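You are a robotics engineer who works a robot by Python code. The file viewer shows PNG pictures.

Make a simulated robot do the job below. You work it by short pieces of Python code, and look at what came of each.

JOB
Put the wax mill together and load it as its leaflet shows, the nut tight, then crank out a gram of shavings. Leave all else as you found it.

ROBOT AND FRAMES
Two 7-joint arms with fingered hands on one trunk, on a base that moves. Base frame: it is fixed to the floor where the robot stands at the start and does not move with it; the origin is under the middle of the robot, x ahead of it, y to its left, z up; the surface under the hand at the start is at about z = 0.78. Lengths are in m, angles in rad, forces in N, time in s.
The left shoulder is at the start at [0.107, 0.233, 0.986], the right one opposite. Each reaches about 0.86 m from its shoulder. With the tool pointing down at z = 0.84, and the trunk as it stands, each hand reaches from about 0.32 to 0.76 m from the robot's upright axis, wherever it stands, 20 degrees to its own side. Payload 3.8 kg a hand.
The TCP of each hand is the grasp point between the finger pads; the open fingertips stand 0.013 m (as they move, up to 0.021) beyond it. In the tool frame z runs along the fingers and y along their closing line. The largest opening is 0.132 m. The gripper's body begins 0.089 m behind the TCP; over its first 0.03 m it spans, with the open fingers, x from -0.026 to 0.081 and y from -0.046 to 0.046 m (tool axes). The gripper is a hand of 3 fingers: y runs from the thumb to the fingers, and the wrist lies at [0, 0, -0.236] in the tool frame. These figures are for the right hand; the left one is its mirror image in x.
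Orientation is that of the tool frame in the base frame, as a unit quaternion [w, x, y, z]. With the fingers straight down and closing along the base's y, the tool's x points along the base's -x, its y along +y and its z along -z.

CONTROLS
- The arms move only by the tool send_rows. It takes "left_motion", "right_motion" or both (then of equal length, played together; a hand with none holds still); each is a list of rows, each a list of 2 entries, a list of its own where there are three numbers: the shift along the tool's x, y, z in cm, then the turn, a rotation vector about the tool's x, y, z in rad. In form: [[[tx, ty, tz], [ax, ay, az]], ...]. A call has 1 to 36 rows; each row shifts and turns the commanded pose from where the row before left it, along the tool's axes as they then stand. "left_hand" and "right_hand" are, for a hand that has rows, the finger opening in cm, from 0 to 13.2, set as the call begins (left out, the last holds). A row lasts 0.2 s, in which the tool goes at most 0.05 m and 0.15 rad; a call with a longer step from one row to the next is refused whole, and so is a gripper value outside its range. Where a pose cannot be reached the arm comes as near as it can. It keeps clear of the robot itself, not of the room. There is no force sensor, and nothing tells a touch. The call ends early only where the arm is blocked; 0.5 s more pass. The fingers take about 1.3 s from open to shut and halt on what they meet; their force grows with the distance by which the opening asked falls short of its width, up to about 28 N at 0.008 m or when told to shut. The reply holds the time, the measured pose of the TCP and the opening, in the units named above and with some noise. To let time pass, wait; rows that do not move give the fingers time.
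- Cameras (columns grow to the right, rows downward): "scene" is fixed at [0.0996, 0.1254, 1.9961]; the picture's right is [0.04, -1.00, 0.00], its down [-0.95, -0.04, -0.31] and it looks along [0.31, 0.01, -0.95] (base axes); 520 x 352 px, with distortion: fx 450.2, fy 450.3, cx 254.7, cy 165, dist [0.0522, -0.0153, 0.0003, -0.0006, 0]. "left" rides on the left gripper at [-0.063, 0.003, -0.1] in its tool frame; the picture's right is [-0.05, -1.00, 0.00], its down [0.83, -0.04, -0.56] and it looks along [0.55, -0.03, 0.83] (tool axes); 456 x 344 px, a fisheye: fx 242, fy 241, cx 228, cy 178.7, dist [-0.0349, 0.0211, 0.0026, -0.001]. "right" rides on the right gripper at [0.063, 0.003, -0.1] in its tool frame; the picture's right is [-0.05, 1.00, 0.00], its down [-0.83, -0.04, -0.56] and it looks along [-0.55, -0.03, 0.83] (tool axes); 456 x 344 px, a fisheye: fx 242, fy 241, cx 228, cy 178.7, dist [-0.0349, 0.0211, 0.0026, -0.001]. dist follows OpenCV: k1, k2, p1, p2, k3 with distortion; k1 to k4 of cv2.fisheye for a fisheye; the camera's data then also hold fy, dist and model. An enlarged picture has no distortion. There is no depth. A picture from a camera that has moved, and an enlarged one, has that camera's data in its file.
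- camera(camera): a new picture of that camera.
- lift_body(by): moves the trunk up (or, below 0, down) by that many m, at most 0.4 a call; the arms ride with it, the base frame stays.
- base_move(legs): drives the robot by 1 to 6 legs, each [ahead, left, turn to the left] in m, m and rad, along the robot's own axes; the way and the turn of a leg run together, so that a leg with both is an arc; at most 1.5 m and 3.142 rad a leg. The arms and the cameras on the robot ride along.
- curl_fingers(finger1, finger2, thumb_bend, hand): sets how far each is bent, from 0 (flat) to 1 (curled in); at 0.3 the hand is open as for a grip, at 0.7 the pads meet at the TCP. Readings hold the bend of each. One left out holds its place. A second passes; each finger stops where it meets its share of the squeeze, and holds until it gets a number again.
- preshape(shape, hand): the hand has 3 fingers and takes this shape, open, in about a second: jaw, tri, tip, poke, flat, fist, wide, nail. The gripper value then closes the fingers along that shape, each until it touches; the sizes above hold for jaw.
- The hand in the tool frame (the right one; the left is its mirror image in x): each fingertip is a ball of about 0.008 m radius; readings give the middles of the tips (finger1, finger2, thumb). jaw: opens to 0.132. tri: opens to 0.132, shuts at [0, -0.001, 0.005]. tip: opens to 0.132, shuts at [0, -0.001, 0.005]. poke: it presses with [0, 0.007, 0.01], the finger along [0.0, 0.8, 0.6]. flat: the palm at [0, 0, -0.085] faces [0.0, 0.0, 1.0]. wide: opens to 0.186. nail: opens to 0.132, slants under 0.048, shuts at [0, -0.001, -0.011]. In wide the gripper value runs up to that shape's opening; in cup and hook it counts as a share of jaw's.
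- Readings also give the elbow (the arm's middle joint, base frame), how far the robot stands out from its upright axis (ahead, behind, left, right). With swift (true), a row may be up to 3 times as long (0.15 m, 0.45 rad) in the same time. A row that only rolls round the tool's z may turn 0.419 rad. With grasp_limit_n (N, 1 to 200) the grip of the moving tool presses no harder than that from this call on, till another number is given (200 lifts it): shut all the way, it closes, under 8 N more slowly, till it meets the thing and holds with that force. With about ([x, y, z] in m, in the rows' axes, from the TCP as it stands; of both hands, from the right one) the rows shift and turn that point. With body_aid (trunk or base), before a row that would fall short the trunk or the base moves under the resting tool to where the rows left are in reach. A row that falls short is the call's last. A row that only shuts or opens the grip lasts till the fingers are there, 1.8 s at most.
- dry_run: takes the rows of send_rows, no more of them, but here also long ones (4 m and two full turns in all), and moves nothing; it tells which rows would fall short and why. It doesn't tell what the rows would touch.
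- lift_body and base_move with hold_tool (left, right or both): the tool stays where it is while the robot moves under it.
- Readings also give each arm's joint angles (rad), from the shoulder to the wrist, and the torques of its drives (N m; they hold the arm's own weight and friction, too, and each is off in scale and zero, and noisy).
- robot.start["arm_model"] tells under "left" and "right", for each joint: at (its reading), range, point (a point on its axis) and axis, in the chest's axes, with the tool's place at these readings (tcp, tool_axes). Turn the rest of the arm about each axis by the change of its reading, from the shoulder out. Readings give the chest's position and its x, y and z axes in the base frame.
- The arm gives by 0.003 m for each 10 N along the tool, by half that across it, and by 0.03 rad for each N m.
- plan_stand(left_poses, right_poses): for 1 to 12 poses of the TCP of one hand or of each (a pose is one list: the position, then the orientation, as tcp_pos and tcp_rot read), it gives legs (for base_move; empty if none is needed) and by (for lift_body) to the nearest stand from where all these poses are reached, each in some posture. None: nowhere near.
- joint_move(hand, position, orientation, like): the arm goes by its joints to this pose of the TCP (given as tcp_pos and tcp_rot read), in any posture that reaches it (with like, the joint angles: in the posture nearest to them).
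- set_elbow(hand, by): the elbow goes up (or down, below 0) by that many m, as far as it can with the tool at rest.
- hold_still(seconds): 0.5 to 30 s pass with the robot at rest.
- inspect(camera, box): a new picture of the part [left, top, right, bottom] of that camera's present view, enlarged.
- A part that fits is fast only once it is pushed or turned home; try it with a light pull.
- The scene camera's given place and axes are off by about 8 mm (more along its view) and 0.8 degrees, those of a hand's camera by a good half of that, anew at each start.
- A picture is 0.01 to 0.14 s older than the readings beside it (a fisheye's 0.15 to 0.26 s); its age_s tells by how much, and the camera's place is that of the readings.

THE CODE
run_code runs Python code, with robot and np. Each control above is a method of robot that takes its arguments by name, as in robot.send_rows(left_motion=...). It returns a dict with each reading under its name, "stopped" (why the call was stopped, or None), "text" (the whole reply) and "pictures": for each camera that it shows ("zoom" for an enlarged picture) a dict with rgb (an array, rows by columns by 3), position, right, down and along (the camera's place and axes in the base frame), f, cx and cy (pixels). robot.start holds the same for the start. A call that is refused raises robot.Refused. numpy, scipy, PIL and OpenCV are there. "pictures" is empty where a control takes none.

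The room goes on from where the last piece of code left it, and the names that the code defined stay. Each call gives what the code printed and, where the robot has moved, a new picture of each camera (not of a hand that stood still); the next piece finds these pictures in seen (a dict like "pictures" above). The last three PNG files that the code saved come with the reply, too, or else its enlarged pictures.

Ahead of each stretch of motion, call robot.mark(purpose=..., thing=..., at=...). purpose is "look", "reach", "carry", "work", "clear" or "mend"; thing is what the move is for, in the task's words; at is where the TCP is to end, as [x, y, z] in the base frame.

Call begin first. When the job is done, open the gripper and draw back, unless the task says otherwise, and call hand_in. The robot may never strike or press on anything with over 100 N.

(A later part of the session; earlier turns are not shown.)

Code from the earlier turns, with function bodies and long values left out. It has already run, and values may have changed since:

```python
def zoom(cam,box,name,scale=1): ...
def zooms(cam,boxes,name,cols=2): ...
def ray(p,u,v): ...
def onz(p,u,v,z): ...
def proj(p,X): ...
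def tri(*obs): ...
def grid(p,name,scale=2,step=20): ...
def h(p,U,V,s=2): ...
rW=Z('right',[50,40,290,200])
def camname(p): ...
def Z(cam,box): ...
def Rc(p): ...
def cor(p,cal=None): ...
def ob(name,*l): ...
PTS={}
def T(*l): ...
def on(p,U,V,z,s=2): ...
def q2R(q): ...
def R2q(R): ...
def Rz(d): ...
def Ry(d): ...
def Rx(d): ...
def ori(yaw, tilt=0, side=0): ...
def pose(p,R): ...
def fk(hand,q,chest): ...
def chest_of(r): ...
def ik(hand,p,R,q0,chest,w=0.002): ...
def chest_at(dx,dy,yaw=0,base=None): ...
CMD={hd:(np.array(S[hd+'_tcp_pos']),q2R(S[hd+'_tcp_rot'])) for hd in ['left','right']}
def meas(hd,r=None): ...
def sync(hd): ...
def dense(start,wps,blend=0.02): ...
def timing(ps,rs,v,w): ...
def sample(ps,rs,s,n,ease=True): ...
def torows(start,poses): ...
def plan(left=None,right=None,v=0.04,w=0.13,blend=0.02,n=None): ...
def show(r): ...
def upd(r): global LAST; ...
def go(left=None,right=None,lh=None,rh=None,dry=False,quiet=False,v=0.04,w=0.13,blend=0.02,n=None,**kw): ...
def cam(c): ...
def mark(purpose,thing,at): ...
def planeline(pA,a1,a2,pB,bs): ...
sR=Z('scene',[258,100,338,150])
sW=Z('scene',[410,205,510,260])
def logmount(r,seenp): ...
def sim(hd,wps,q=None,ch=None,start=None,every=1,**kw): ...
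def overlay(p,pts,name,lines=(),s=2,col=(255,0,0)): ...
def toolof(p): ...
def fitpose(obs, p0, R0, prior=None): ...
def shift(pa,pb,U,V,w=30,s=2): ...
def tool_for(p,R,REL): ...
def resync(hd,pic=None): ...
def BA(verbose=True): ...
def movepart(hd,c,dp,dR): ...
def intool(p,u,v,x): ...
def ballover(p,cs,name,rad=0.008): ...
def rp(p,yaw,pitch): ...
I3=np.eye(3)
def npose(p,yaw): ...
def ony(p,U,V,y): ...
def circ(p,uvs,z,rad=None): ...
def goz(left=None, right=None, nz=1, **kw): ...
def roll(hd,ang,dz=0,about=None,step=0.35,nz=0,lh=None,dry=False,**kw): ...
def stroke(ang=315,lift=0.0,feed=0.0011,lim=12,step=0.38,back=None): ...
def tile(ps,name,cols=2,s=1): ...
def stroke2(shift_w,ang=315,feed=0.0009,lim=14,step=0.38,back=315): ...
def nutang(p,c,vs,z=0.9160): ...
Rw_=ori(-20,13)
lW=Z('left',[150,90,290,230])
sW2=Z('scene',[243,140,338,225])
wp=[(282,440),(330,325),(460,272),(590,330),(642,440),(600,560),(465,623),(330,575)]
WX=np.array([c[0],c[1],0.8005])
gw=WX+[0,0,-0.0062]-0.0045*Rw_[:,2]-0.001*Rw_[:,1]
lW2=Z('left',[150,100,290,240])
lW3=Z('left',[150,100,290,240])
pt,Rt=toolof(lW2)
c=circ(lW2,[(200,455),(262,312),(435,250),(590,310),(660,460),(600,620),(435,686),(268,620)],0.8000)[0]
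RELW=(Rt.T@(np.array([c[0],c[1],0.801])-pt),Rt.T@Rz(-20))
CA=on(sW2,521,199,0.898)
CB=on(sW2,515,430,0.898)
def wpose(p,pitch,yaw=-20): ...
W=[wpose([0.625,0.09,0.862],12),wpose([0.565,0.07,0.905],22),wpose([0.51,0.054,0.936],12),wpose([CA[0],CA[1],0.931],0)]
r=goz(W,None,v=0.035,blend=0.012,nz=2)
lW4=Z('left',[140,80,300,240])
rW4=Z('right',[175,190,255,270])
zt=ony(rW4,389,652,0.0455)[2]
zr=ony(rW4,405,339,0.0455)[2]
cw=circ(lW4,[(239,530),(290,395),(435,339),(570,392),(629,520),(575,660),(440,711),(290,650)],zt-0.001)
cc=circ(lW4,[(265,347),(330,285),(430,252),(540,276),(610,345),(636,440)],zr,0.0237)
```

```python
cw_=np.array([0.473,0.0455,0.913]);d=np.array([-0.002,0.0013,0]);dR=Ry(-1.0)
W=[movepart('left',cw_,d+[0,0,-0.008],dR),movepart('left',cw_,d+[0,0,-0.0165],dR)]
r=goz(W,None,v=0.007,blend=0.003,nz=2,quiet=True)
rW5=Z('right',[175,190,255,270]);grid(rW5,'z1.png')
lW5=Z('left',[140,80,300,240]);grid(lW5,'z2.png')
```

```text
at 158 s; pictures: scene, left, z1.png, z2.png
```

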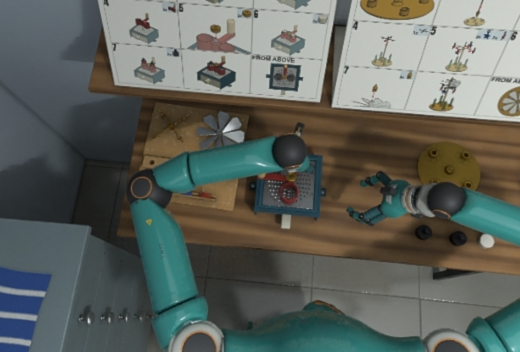

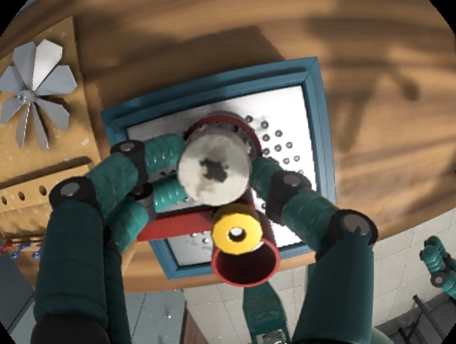

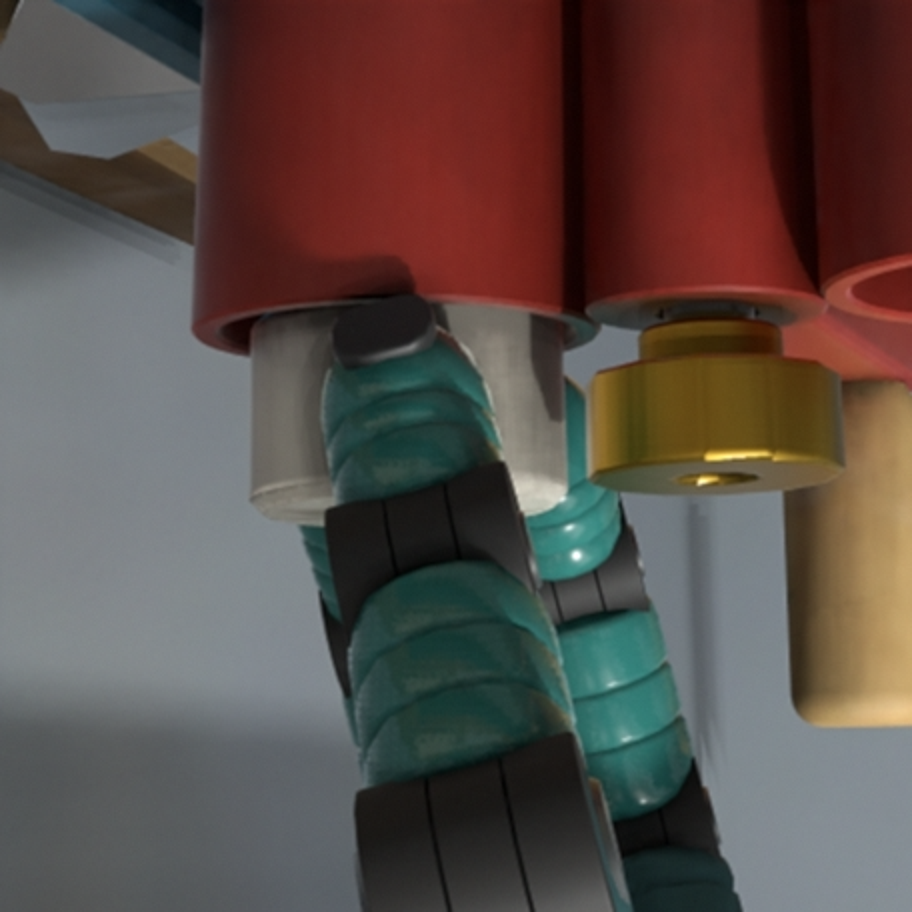

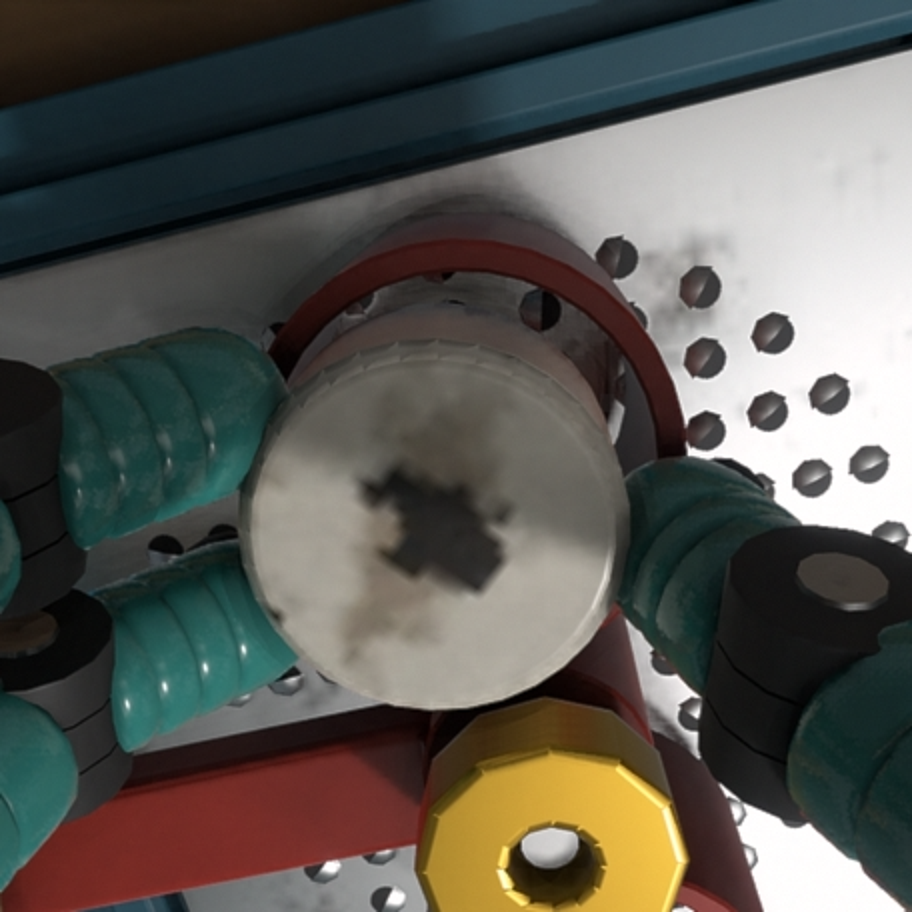

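```python
zt=ony(rW5,408,508,0.0455)[2];print(ony(rW5,408,508,0.0455),ony(rW5,396,331,0.0435))
cw=circ(lW5,[(239,530),(290,395),(435,339),(570,392),(629,520),(575,660),(440,711),(290,650)],zt-0.001);cc=circ(lW5,[(270,348),(340,272),(455,239),(560,262),(640,325),(686,425)],zr);ci=circ(lW5,[(288,378),(350,302),(455,271),(550,290),(618,345),(657,440)],zr)
print(cw,cc,ci,(cw[0]-cc[0])[:2]*1000)
print(circ(lW5,[(296,375),(350,328),(445,306),(540,335),(600,405)],zt-0.020))
```

```text
[0.472  0.0455 0.9176] [0.4726 0.0435 0.8979]
(array([0.4714, 0.047 , 0.0178]), np.float64(0.00019)) (array([0.4717, 0.0444, 0.0233]), np.float64(0.00018)) (array([0.4719, 0.0443, 0.0202]), np.float64(0.00019)) [-0.3415  2.6197]
(array([0.4707, 0.0473, 0.0186]), np.float64(9e-05))
at 158 s; pictures: none, as the robot has not moved
```

```python
W=[movepart('left',cw_,[0,0,0.0014],I3),movepart('left',cw_,[0.0006,-0.0025,0.0014],I3)]
r=goz(W,None,v=0.002,blend=0.0,nz=2,quiet=True)
rW6=Z('right',[175,190,255,270]);lW6=Z('left',[140,80,300,240]);grid(rW6,'z1.png');grid(lW6,'z2.png')
```

```text
at 159 s; pictures: scene, z1.png, z2.png
```

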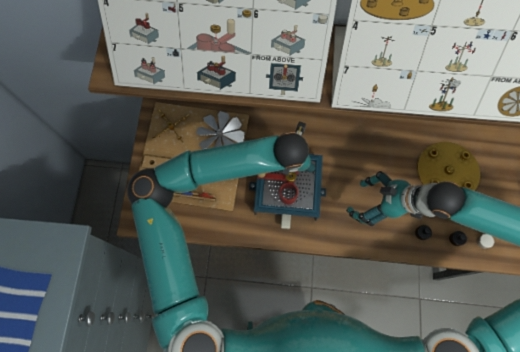

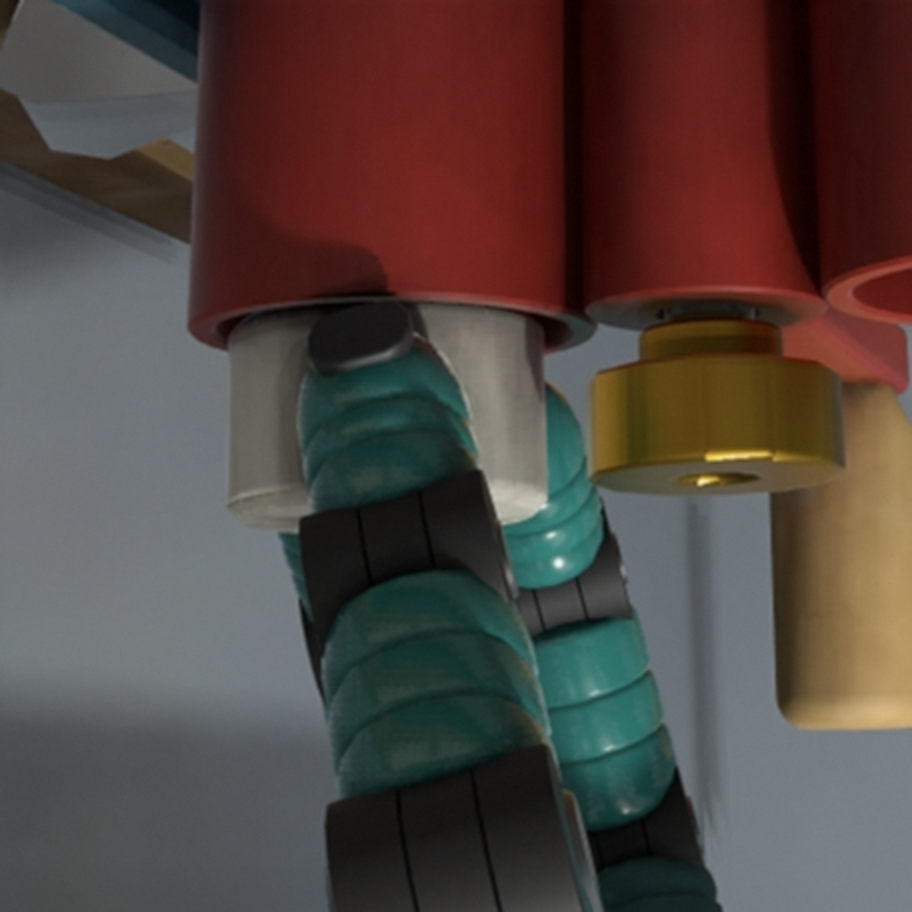

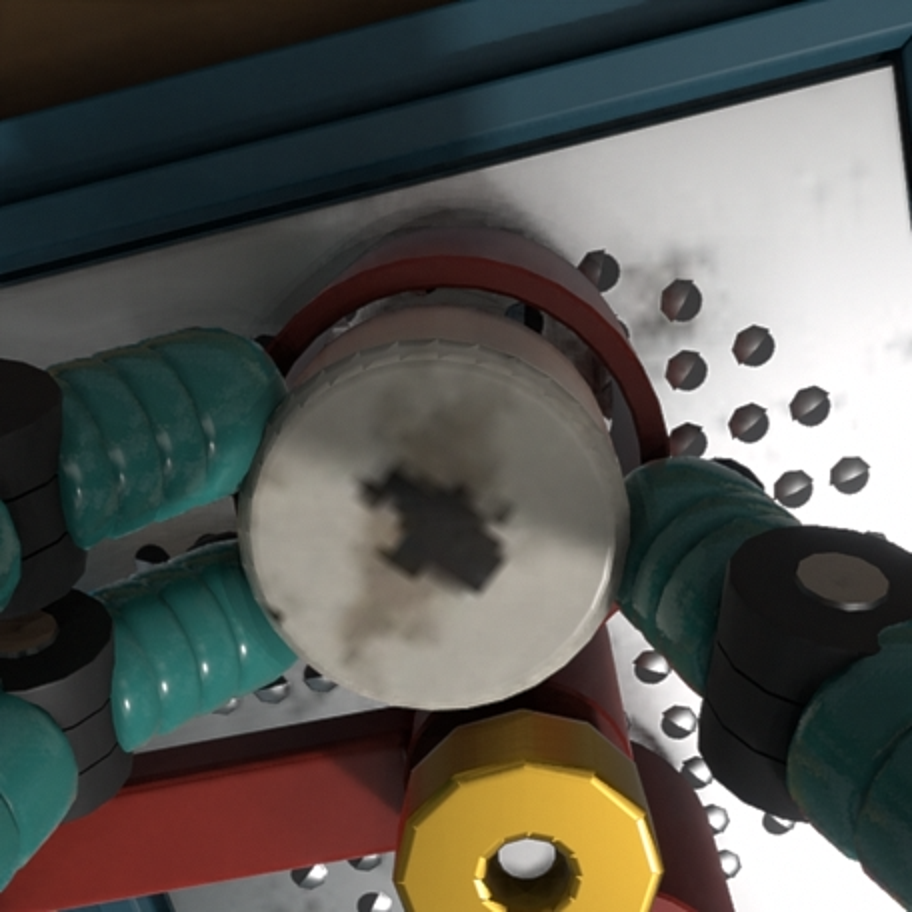

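```python
mark('clear','wax',[0.40,0.25,0.93])
r=goz([CMD['left']],None,lh=4.6,nz=2,quiet=True,grasp_limit_n=200)
rW7=Z('right',[175,190,255,270]);lW7=Z('left',[140,80,300,240]);grid(lW7,'z2.png')
```

```text
at 161 s; pictures: scene, left, z2.png
```

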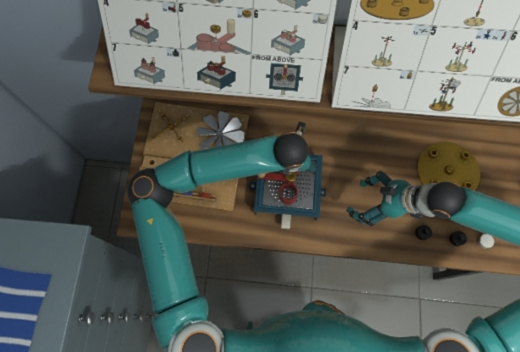

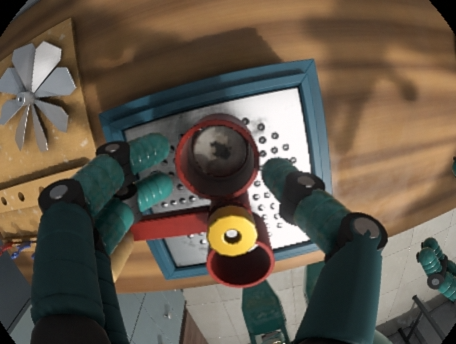

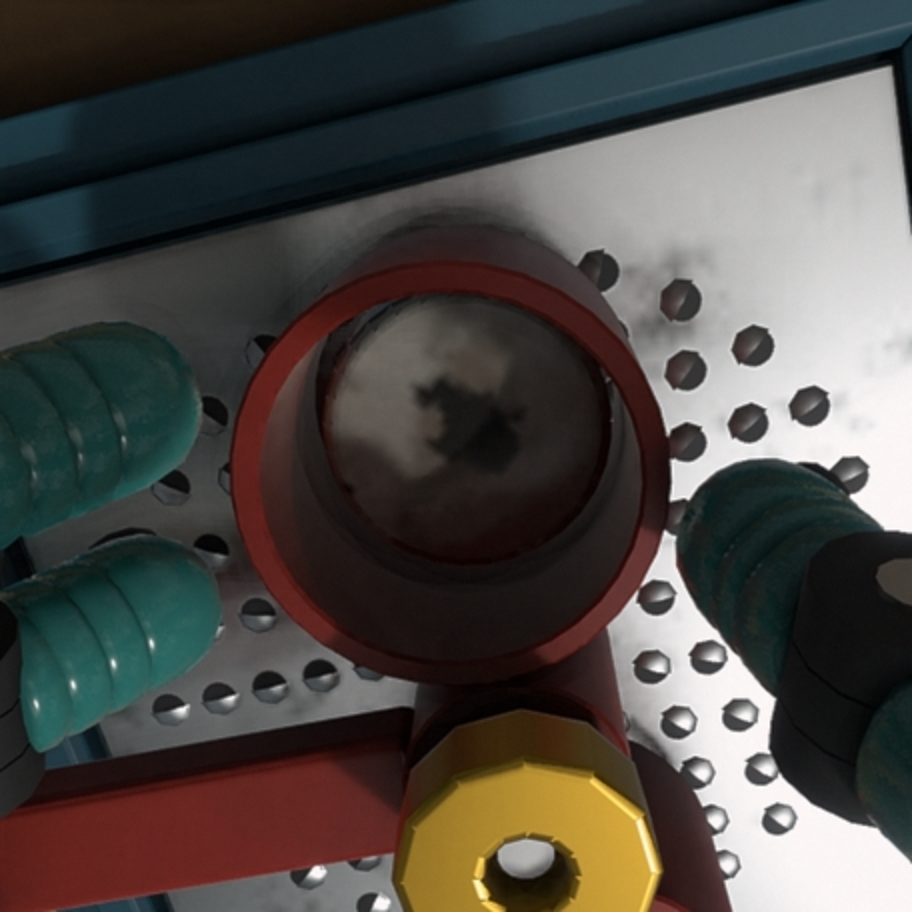

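```python
resync('left',lW7);resync('right',rW7)
p0,R0=CMD['left']
WL=[(p0+[-0.006,0,0.05],R0),([0.43,0.14,0.975],ori(15,-5)),([0.405,0.25,0.935],ori(80,-35))]
WX1=PTS['wax1'].copy();print(WX1,on(sW,802,437,0.802))
WX1=np.array([0.3075,-0.474,0.802])
WR=[([0.32,-0.27,0.915],ori(25,12)),([0.305,-0.44,0.895],ori(0)),([WX1[0],WX1[1]-0.001,0.84],ori(0))]
sim('left',WL,every=3);sim('right',WR,every=2)
r=go(WL,WR,dry=True)
```

```text
[ 0.3071 -0.4732  0.8005] [ 0.3074 -0.4727  0.802 ]
   [0.468 0.043 0.933] 0.0 [ 1.93  0.86 -1.08  1.83 -1.68  1.64 -0.54] elb [0.34 0.34 1.11] wr [0.42 0.06 1.16] shelf 0.089
   [0.449 0.085 0.969] 0.0 [ 1.97  0.94 -1.03  1.8  -1.49  1.76 -0.35] elb [0.33 0.36 1.13] wr [0.43 0.09 1.2 ] shelf 0.08
   [0.431 0.137 0.974] 0.0 [ 1.94  1.05 -1.01  1.76 -1.33  1.84 -0.12] elb [0.31 0.4  1.13] wr [0.45 0.14 1.21] shelf 0.061
   [0.423 0.172 0.964] 0.0 [ 1.83  1.21 -0.97  1.77 -1.2   1.74  0.06] elb [0.28 0.44 1.12] wr [0.46 0.21 1.19] shelf 0.054
   [0.415 0.204 0.952] 0.0 [ 1.7   1.38 -0.94  1.79 -1.08  1.6   0.22] elb [0.24 0.48 1.11] wr [0.46 0.29 1.17] shelf 0.061
   [0.408 0.237 0.94 ] 0.0 [ 1.55  1.56 -0.93  1.82 -0.93  1.41  0.33] elb [0.19 0.52 1.12] wr [0.44 0.36 1.14] shelf 0.084
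   [0.405 0.25  0.935] 0.0 [ 1.49  1.63 -0.93  1.83 -0.86  1.33  0.36] elb [0.17 0.53 1.12] wr [0.43 0.38 1.13] shelf 0.098
   [ 0.379 -0.134  0.914] 0.0 [ 1.81  1.6  -1.27  2.35  1.72 -0.85 -1.56] elb [ 0.19 -0.52  1.15] wr [ 0.33 -0.26  1.11] shelf 0.163
   [ 0.361 -0.177  0.914] 0.0 [ 1.85  1.7  -1.27  2.43  1.68 -0.97 -1.31] elb [ 0.16 -0.53  1.16] wr [ 0.3  -0.27  1.13] shelf 0.185
   [ 0.342 -0.22   0.915] 0.0 [ 1.87  1.79 -1.27  2.48  1.69 -1.11 -1.1 ] elb [ 0.13 -0.53  1.17] wr [ 0.29 -0.28  1.14] shelf 0.201
   [ 0.323 -0.264  0.915] 0.0 [ 1.89  1.85 -1.26  2.49  1.72 -1.26 -0.93] elb [ 0.11 -0.54  1.17] wr [ 0.28 -0.29  1.15] shelf 0.209
   [ 0.314 -0.339  0.907] 0.0 [ 1.84  2.01 -1.32  2.4   1.78 -1.3  -1.  ] elb [ 0.06 -0.54  1.18] wr [ 0.29 -0.35  1.14] shelf 0.196
   [ 0.307 -0.418  0.898] 0.0 [ 1.79  2.1  -1.39  2.23  1.82 -1.35 -1.09] elb [ 0.03 -0.54  1.19] wr [ 0.3  -0.42  1.13] shelf 0.178
   [ 0.307 -0.466  0.853] 0.0 [ 1.7   2.1  -1.5   2.11  1.77 -1.23 -1.19] elb [ 0.03 -0.54  1.18] wr [ 0.31 -0.47  1.09] shelf 0.178
   [ 0.308 -0.475  0.84 ] 0.0 [ 1.68  2.09 -1.53  2.09  1.76 -1.19 -1.22] elb [ 0.04 -0.54  1.18] wr [ 0.31 -0.48  1.08] shelf 0.182
18 rows every row is in reach
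left fingertips at the last pose, as now bent (base frame): [[0.374, 0.264, 0.923], [0.371, 0.244, 0.936], [0.435, 0.244, 0.93]]
right fingertips at the last pose, as now bent (base frame): [[0.296, -0.436, 0.834], [0.32, -0.436, 0.834], [0.308, -0.513, 0.835]]
at 161 s; pictures: scene
```

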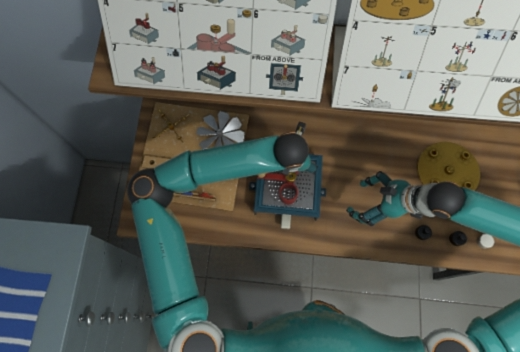

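```python
WL=[(p0+[-0.008,0,0.05],R0),([0.405,0.13,0.975],ori(15,0)),([0.395,0.25,0.935],ori(85,-35))]
mark('reach','wax',WX1)
r=goz(WL,WR,rh=5.0,blend=0.016,w=0.14)
rX=Z('right',[150,80,290,220]);grid(rX,'z1.png')
lX=Z('left',[150,130,310,290]);grid(lX,'z2.png')
sX=Z('scene',[243,140,338,225]);grid(sX,'z3.png')
```

```text
left pos [0.3946 0.2505 0.9331] err mm [-0.4  0.5 -1.9] rot err deg [ 0.06  0.06 -0.21] grip 0.0458 q [ 1.52  1.72 -0.98  1.92 -0.84  1.24  0.42] elb [0.15 0.53 1.13]
right pos [ 0.3088 -0.4735  0.8393] err mm [ 1.3  1.5 -0.7] rot err deg [-0.11  0.11  0.23] grip 0.0505 q [ 1.64  2.1  -1.48  2.09  1.77 -1.19 -1.22] elb [ 0.04 -0.54  1.18]
t 165.2 stopped None
at 165 s; pictures: scene, right, left, z1.png, z2.png, z3.png
```

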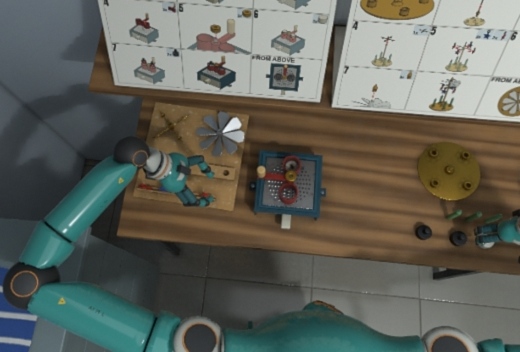

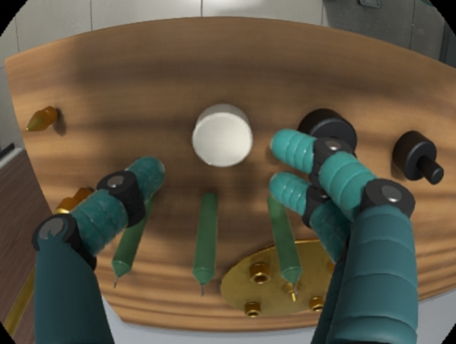

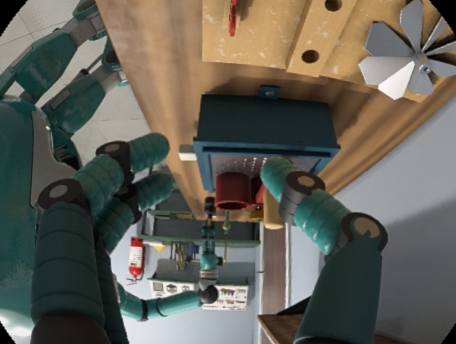

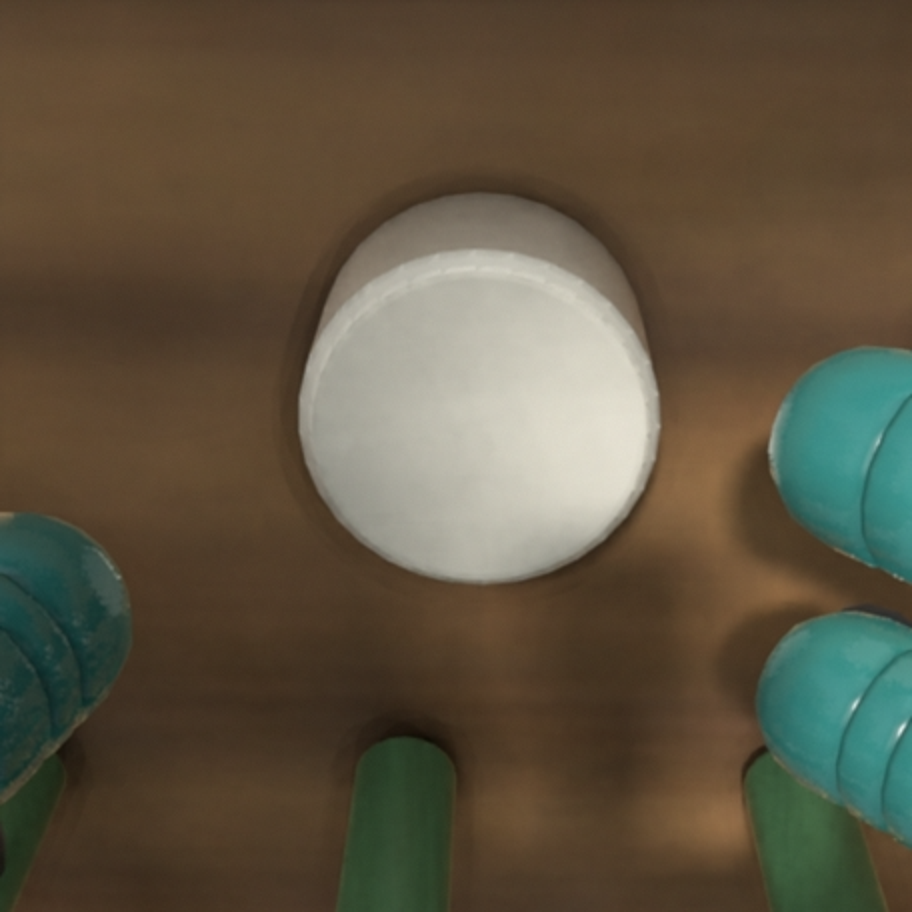

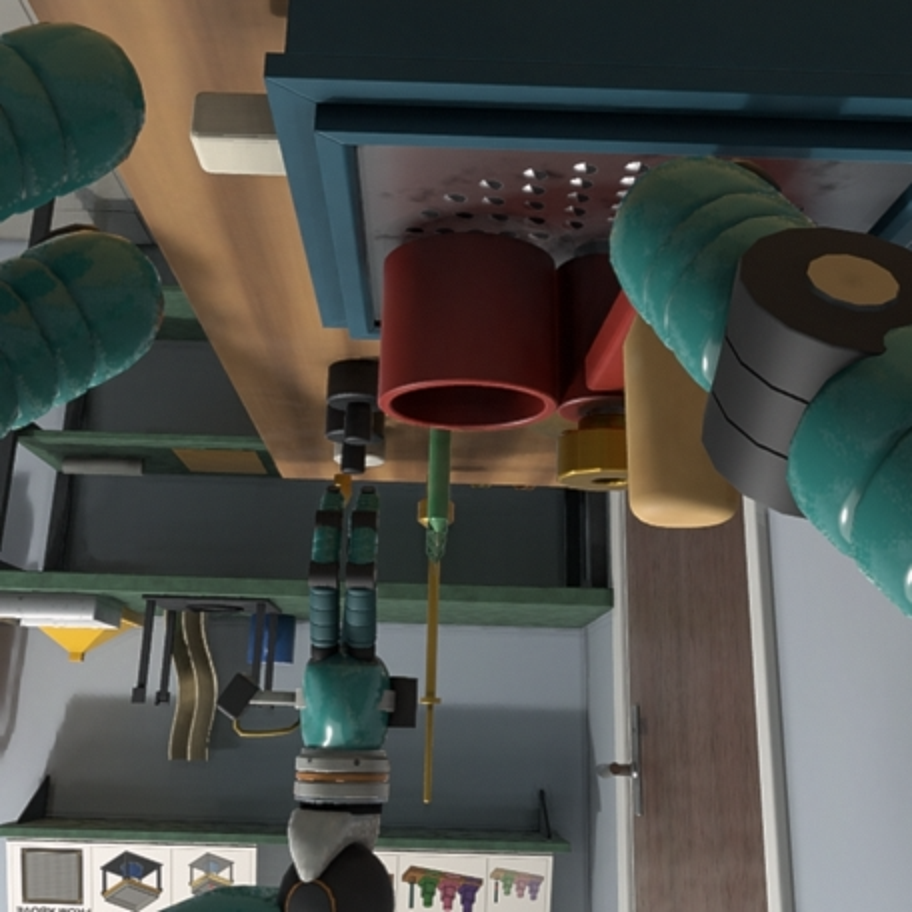

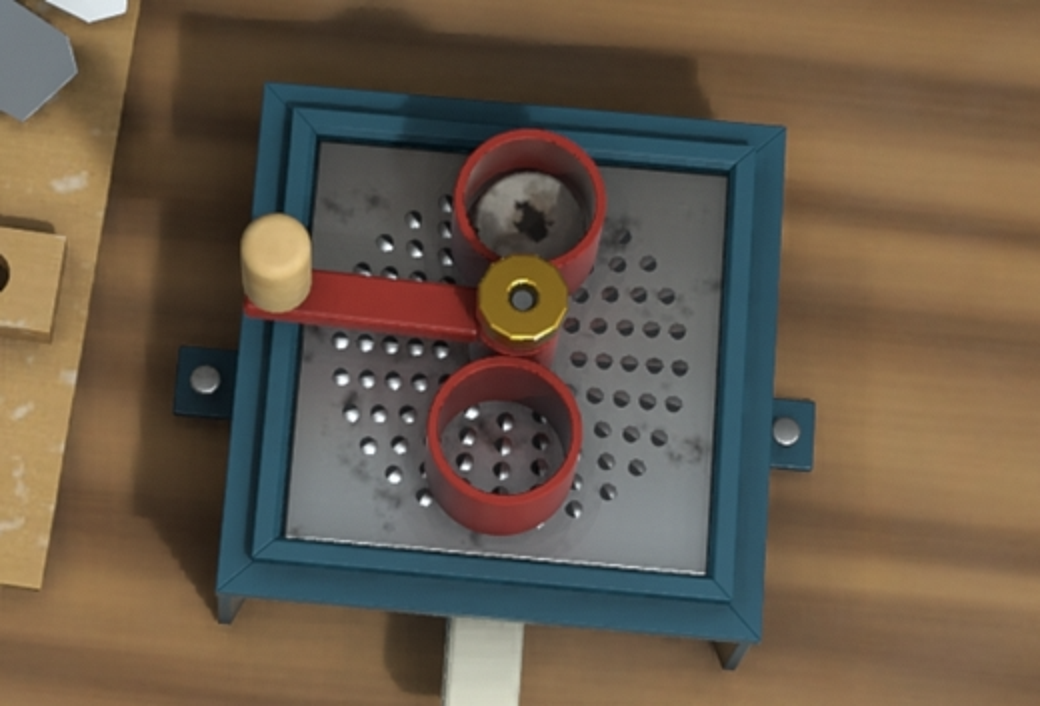

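```python
wp=[(299,415),(345,305),(478,249),(612,303),(660,420),(610,535),(482,585),(345,528)]
for z in [0.799,0.801,0.803]: print(z,circ(rX,wp,z-0.0015))
print('bottom near edge',on(rX,478,192,0.783),T((rX,480,424),(sW,802,437),(rW,219,399)))
resync('right',rX);print(CMD['right'][0])
c=circ(rX,wp,0.7995)[0]
Rv=ori(0);gw=np.array([c[0],c[1]-0.001,0.8012-0.0052+0.0047])
r=goz(None,[(gw+[0,0,0.018],Rv),(gw,Rv)],v=0.013,blend=0.005,quiet=True,nz=0)
r=goz(None,[CMD['right']],rh=0,grasp_limit_n=8);print(r['right_fingertips'])
rX2=Z('right',[150,100,290,240]);grid(rX2,'z1.png')
mark('carry','wax',[0.397,0.049,0.912])
r=goz(None,[(gw+[-0.003,0,0.03],Rv)],v=0.012,quiet=True)
rX3=Z('right',[150,100,290,240]);grid(rX3,'z2.png')
```

```text
0.799 (array([ 0.311 , -0.4731,  0.0186]), np.float64(0.00011))
0.801 (array([ 0.3101, -0.4731,  0.0184]), np.float64(0.00011))
0.803 (array([ 0.3092, -0.473 ,  0.0181]), np.float64(0.0001))
bottom near edge [ 0.2909 -0.4725  0.783 ] (array([ 0.3075, -0.4725,  0.8018]), [0.0011, 0.0002, 0.0012])
[ 0.3083 -0.4746  0.8405]
left pos [0.3946 0.2504 0.9331] err mm [-0.4  0.4 -1.9] rot err deg [ 0.06  0.01 -0.36] grip 0.0458 q [ 1.52  1.72 -0.98  1.92 -0.84  1.24  0.42] elb [0.15 0.53 1.13]
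right pos [ 0.311  -0.4732  0.7993] err mm [ 0.9  0.9 -1.4] rot err deg [-0.11  0.   -0.23] grip 0.0294 q [ 1.57  2.04 -1.53  2.08  1.7  -1.08 -1.18] elb [ 0.05 -0.54  1.17]
t 168.2 stopped None
[[0.012, 0.0246, 0.0039], [-0.0114, 0.0226, 0.0051], [0.0004, -0.022, 0.0041]]
at 169 s; pictures: scene, right, z1.png, z2.png
```

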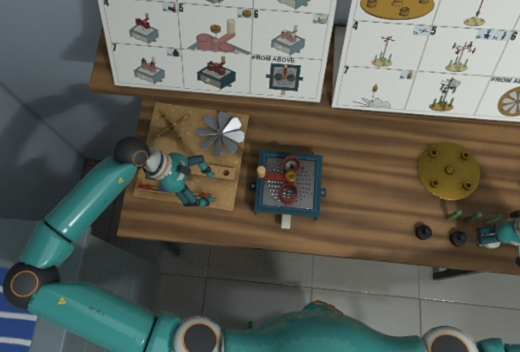

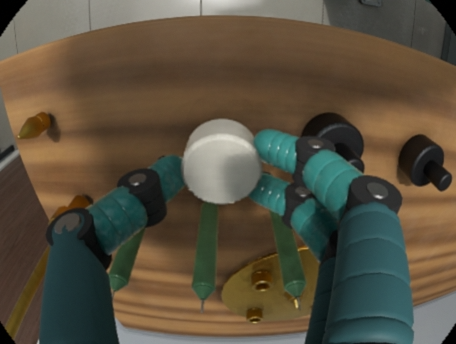

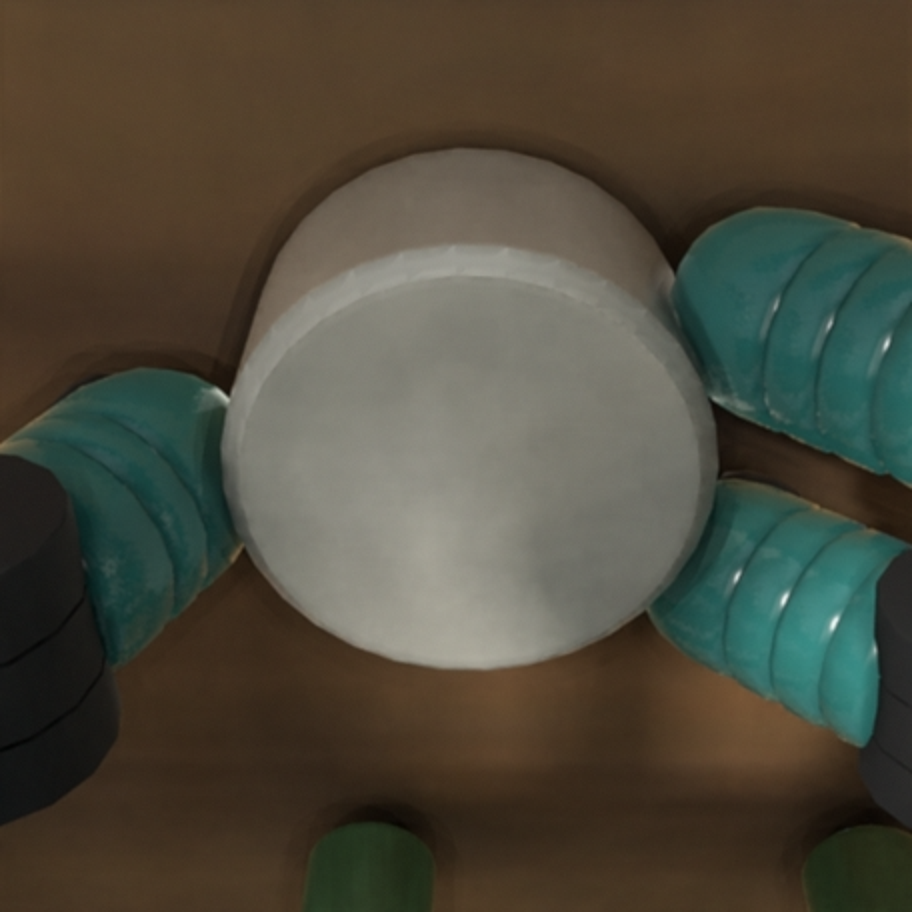

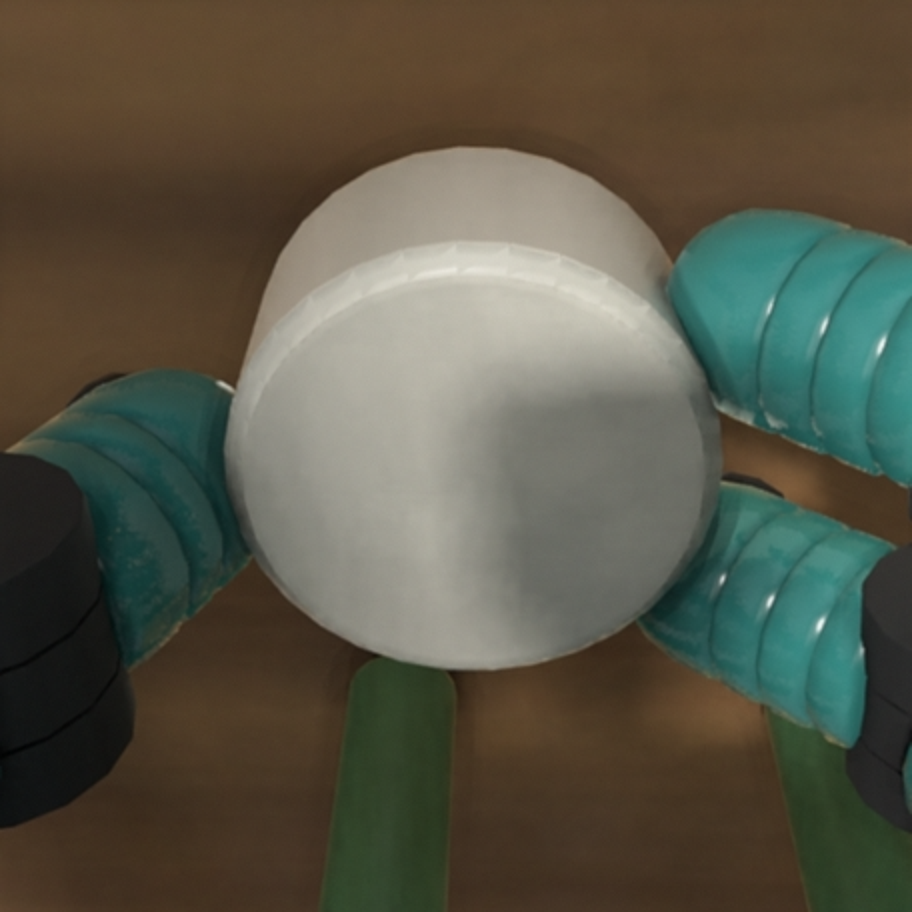

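```python
pt,Rt=toolof(rX2);c=circ(rX2,[(221,455),(280,320),(460,244),(640,300),(718,450),(650,605),(472,670),(285,605)],0.8005)[0];print(c)
RELW=(Rt.T@(np.array([c[0],c[1],0.802])-pt),Rt.T@Rz(0));print(RELW[0])
CB=on(sX,505,429,0.898);CA=on(sX,531,200,0.898);print(CA,CB)
resync('right',rX3)
W=[wpose([0.305,-0.45,0.885],0,0),wpose([0.32,-0.28,0.925],0,3),wpose([0.385,-0.02,0.945],0,9),wpose([CB[0],CB[1],0.932],0,10)]
sim('right',W,every=3)
r=goz(None,W,blend=0.016,nz=2)
rX4=Z('right',[140,80,300,240]);grid(rX4,'z1.png')
lX4=Z('left',[200,170,270,240]);grid(lX4,'z2.png')
```

```text
[ 0.3094 -0.4718  0.0185]
[ 0.0016  0.0016 -0.0018]
[0.4706 0.0424 0.898 ] [0.3972 0.0498 0.898 ]
   [ 0.307 -0.467  0.85 ] 0.0 [ 1.63  2.11 -1.43  2.12  1.79 -1.22 -1.19] elb [ 0.03 -0.54  1.18] wr [ 0.31 -0.47  1.09] shelf 0.179
   [ 0.314 -0.371  0.902] 0.0 [ 1.76  1.99 -1.25  2.27  1.84 -1.42 -0.88] elb [ 0.07 -0.54  1.17] wr [ 0.31 -0.37  1.14] shelf 0.167
   [ 0.328 -0.258  0.925] 0.0 [ 1.9   1.64 -1.17  2.32  1.87 -1.55 -0.49] elb [ 0.18 -0.52  1.16] wr [ 0.33 -0.26  1.16] shelf 0.159
   [ 0.356 -0.145  0.934] 0.0 [ 2.03  1.23 -1.21  2.17  1.84 -1.61 -0.26] elb [ 0.28 -0.43  1.15] wr [ 0.36 -0.15  1.17] shelf 0.137
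   [ 0.384 -0.033  0.942] 0.0 [ 2.13  0.86 -1.25  1.89  1.81 -1.63 -0.2 ] elb [ 0.34 -0.33  1.15] wr [ 0.38 -0.03  1.18] shelf 0.116
   [0.399 0.048 0.93 ] 0.0 [ 2.17  0.61 -1.29  1.64  1.76 -1.62 -0.23] elb [ 0.35 -0.25  1.15] wr [0.4  0.05 1.17] shelf 0.105
left pos [0.3946 0.2504 0.9333] err mm [-0.4  0.4 -1.7] rot err deg [ 0.06  0.01 -0.36] grip 0.0458 q [ 1.52  1.72 -0.98  1.92 -0.83  1.24  0.42] elb [0.15 0.53 1.14]
right pos [0.3976 0.0498 0.9262] err mm [-1.5  1.3 -4. ] rot err deg [ 0.19 -0.42 -0.26] grip 0.0282 q [ 2.18  0.61 -1.31  1.65  1.77 -1.59 -0.22] elb [ 0.35 -0.24  1.15]
t 173.2 stopped None
at 173 s; pictures: scene, right, z1.png, z2.png
```

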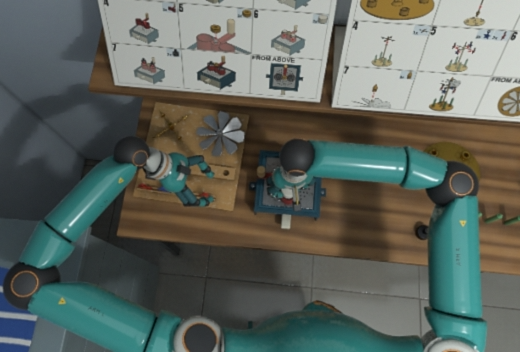

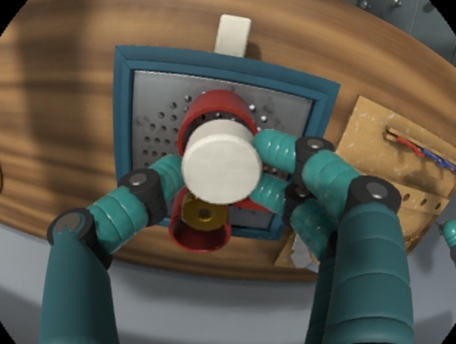

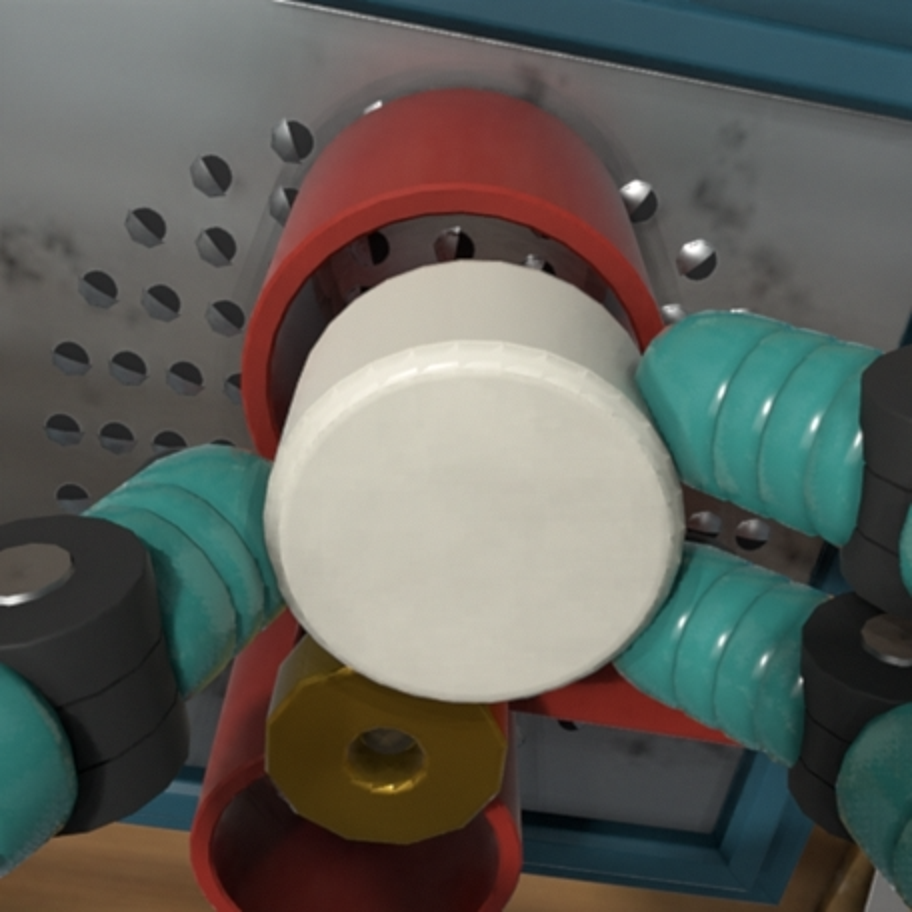

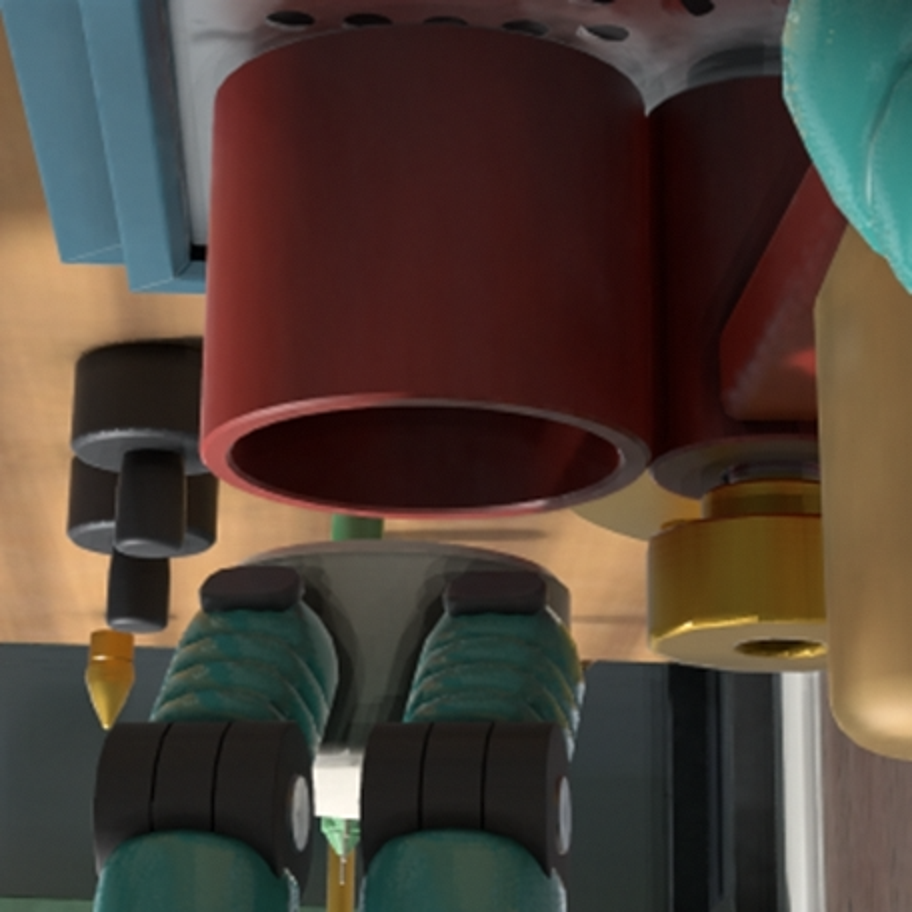

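```python
import inspect as _i
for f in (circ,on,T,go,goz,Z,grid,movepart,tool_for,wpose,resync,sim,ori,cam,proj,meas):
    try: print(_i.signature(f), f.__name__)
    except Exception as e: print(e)
print(CMD['right'])
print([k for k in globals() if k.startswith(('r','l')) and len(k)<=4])
pts=[(243,375),(275,270),(350,208),(460,183),(570,212),(640,285),(662,325)]
try:
    print(circ(rX4,pts,0.898,0.0237))
    print(circ(rX4,[(264,520),(315,400),(465,341),(620,395),(684,520),(620,652),(475,702),(320,648)],0.931,0.01825))
except Exception as e: print('err',e)
a=Z('right',[140,80,300,240]); grid(a,'z1.png')
b=Z('left',[190,150,280,240]); grid(b,'z2.png')
```

```text
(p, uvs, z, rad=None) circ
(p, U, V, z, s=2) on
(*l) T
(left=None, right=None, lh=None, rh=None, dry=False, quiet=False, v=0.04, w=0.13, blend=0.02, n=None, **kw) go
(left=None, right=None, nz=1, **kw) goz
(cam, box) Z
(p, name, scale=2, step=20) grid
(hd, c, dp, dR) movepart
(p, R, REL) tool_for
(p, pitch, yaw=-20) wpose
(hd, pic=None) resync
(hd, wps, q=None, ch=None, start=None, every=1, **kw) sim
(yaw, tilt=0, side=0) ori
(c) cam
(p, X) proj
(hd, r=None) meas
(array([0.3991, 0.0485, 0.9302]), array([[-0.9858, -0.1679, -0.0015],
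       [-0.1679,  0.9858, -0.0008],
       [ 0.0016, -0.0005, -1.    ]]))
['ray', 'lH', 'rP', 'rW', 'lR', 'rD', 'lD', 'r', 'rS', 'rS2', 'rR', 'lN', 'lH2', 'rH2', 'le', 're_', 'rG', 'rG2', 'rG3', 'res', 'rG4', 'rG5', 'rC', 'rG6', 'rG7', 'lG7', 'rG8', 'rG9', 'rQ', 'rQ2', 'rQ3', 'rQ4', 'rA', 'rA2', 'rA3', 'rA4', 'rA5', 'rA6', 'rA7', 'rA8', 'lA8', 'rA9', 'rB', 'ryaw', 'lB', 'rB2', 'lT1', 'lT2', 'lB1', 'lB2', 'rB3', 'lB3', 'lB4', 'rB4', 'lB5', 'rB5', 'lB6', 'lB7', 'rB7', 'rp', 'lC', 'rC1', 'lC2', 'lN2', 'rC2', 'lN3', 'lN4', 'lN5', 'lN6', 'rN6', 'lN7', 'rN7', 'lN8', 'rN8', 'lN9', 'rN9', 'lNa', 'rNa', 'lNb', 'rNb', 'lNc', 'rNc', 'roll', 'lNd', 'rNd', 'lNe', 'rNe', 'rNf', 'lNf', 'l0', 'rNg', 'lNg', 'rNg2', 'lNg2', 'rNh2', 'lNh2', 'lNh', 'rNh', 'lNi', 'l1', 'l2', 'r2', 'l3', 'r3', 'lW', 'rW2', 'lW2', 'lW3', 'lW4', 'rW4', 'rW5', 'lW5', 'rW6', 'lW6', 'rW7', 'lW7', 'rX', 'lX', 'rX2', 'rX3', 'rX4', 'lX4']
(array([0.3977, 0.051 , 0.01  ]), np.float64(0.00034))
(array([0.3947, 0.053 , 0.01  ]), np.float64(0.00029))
at 173 s; pictures: z1.png, z2.png
```

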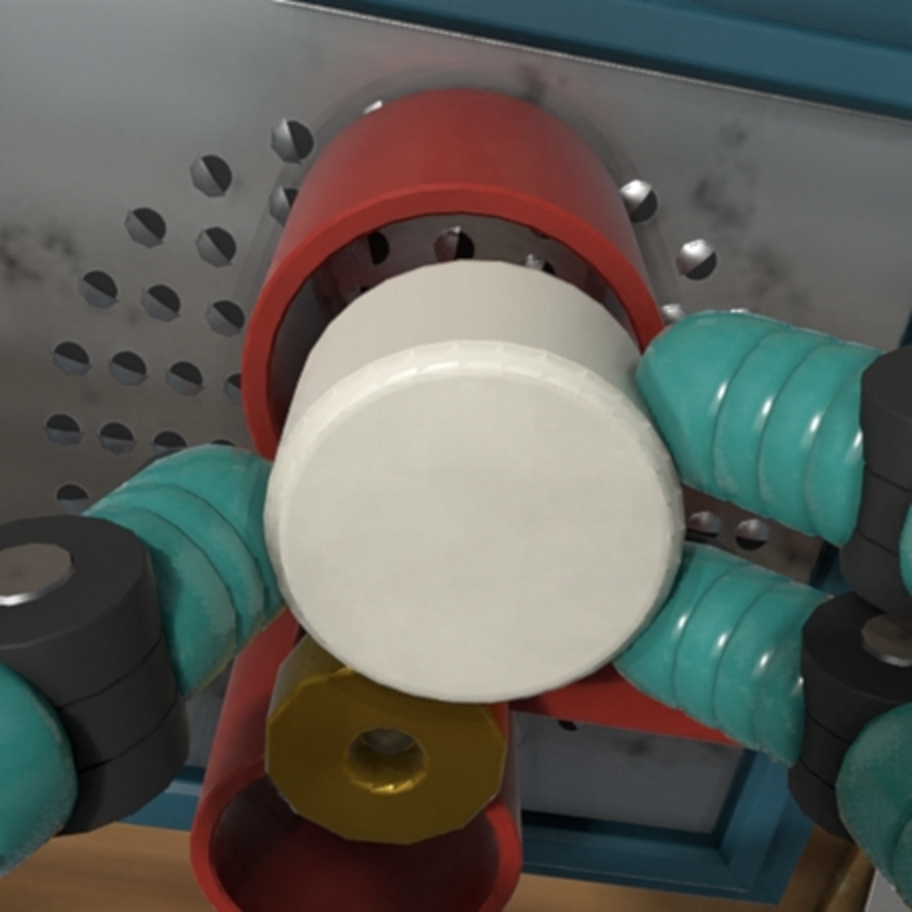

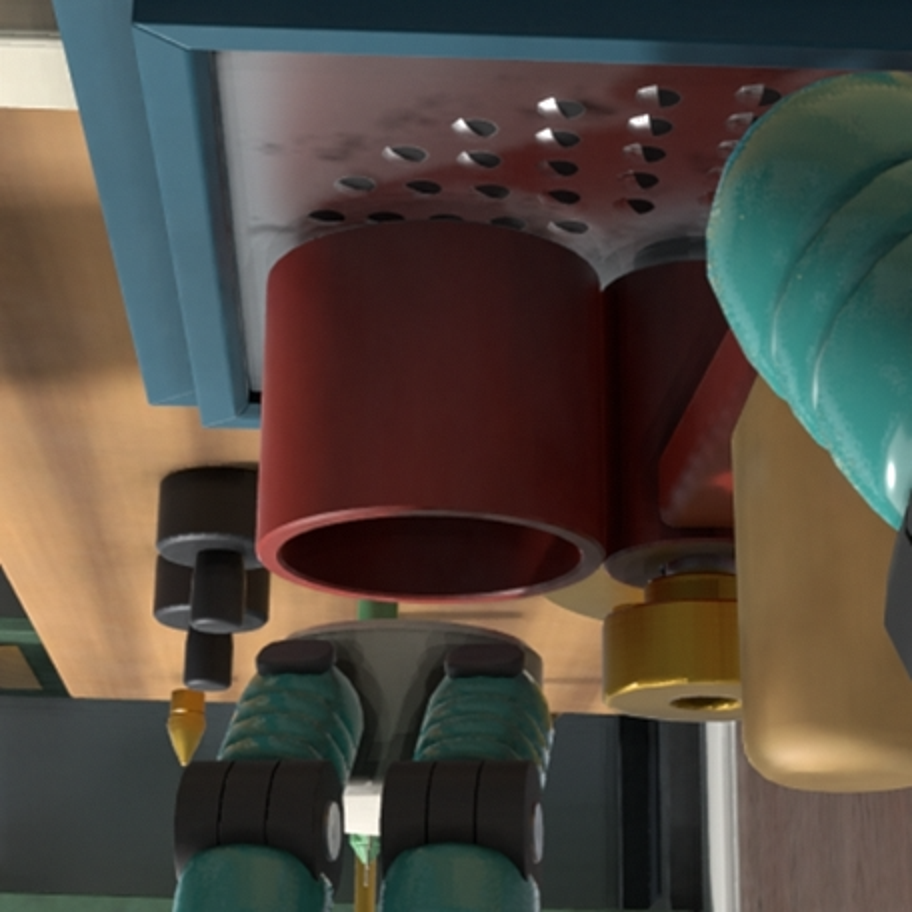

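```python
p,R=CMD['right']
mark('carry','wax puck',[0.4005,0.048,0.912])
p1=p+np.array([0.003,-0.002,-0.006]); p2=p+np.array([0.003,-0.002,-0.0135])
r=goz(right=[(p1,R),(p2,R)],nz=2,v=0.006,blend=0.002)
rX5=Z('right',[140,80,300,240]); grid(rX5,'z1.png')
lX5=Z('left',[190,150,280,240]); grid(lX5,'z2.png')
```

```text
left pos [0.3947 0.2507 0.9333] err mm [-0.3  0.7 -1.7] rot err deg [ 0.06  0.06 -0.21] grip 0.0458 q [ 1.52  1.72 -0.98  1.92 -0.83  1.24  0.42] elb [0.15 0.53 1.14]
right pos [0.4018 0.0481 0.9141] err mm [-0.3  1.6 -2.6] rot err deg [ 0.19 -0.42 -0.26] grip 0.0282 q [ 2.16  0.61 -1.32  1.65  1.74 -1.58 -0.22] elb [ 0.36 -0.25  1.14]
t 174.3 stopped None
at 174 s; pictures: scene, right, z1.png, z2.png
```

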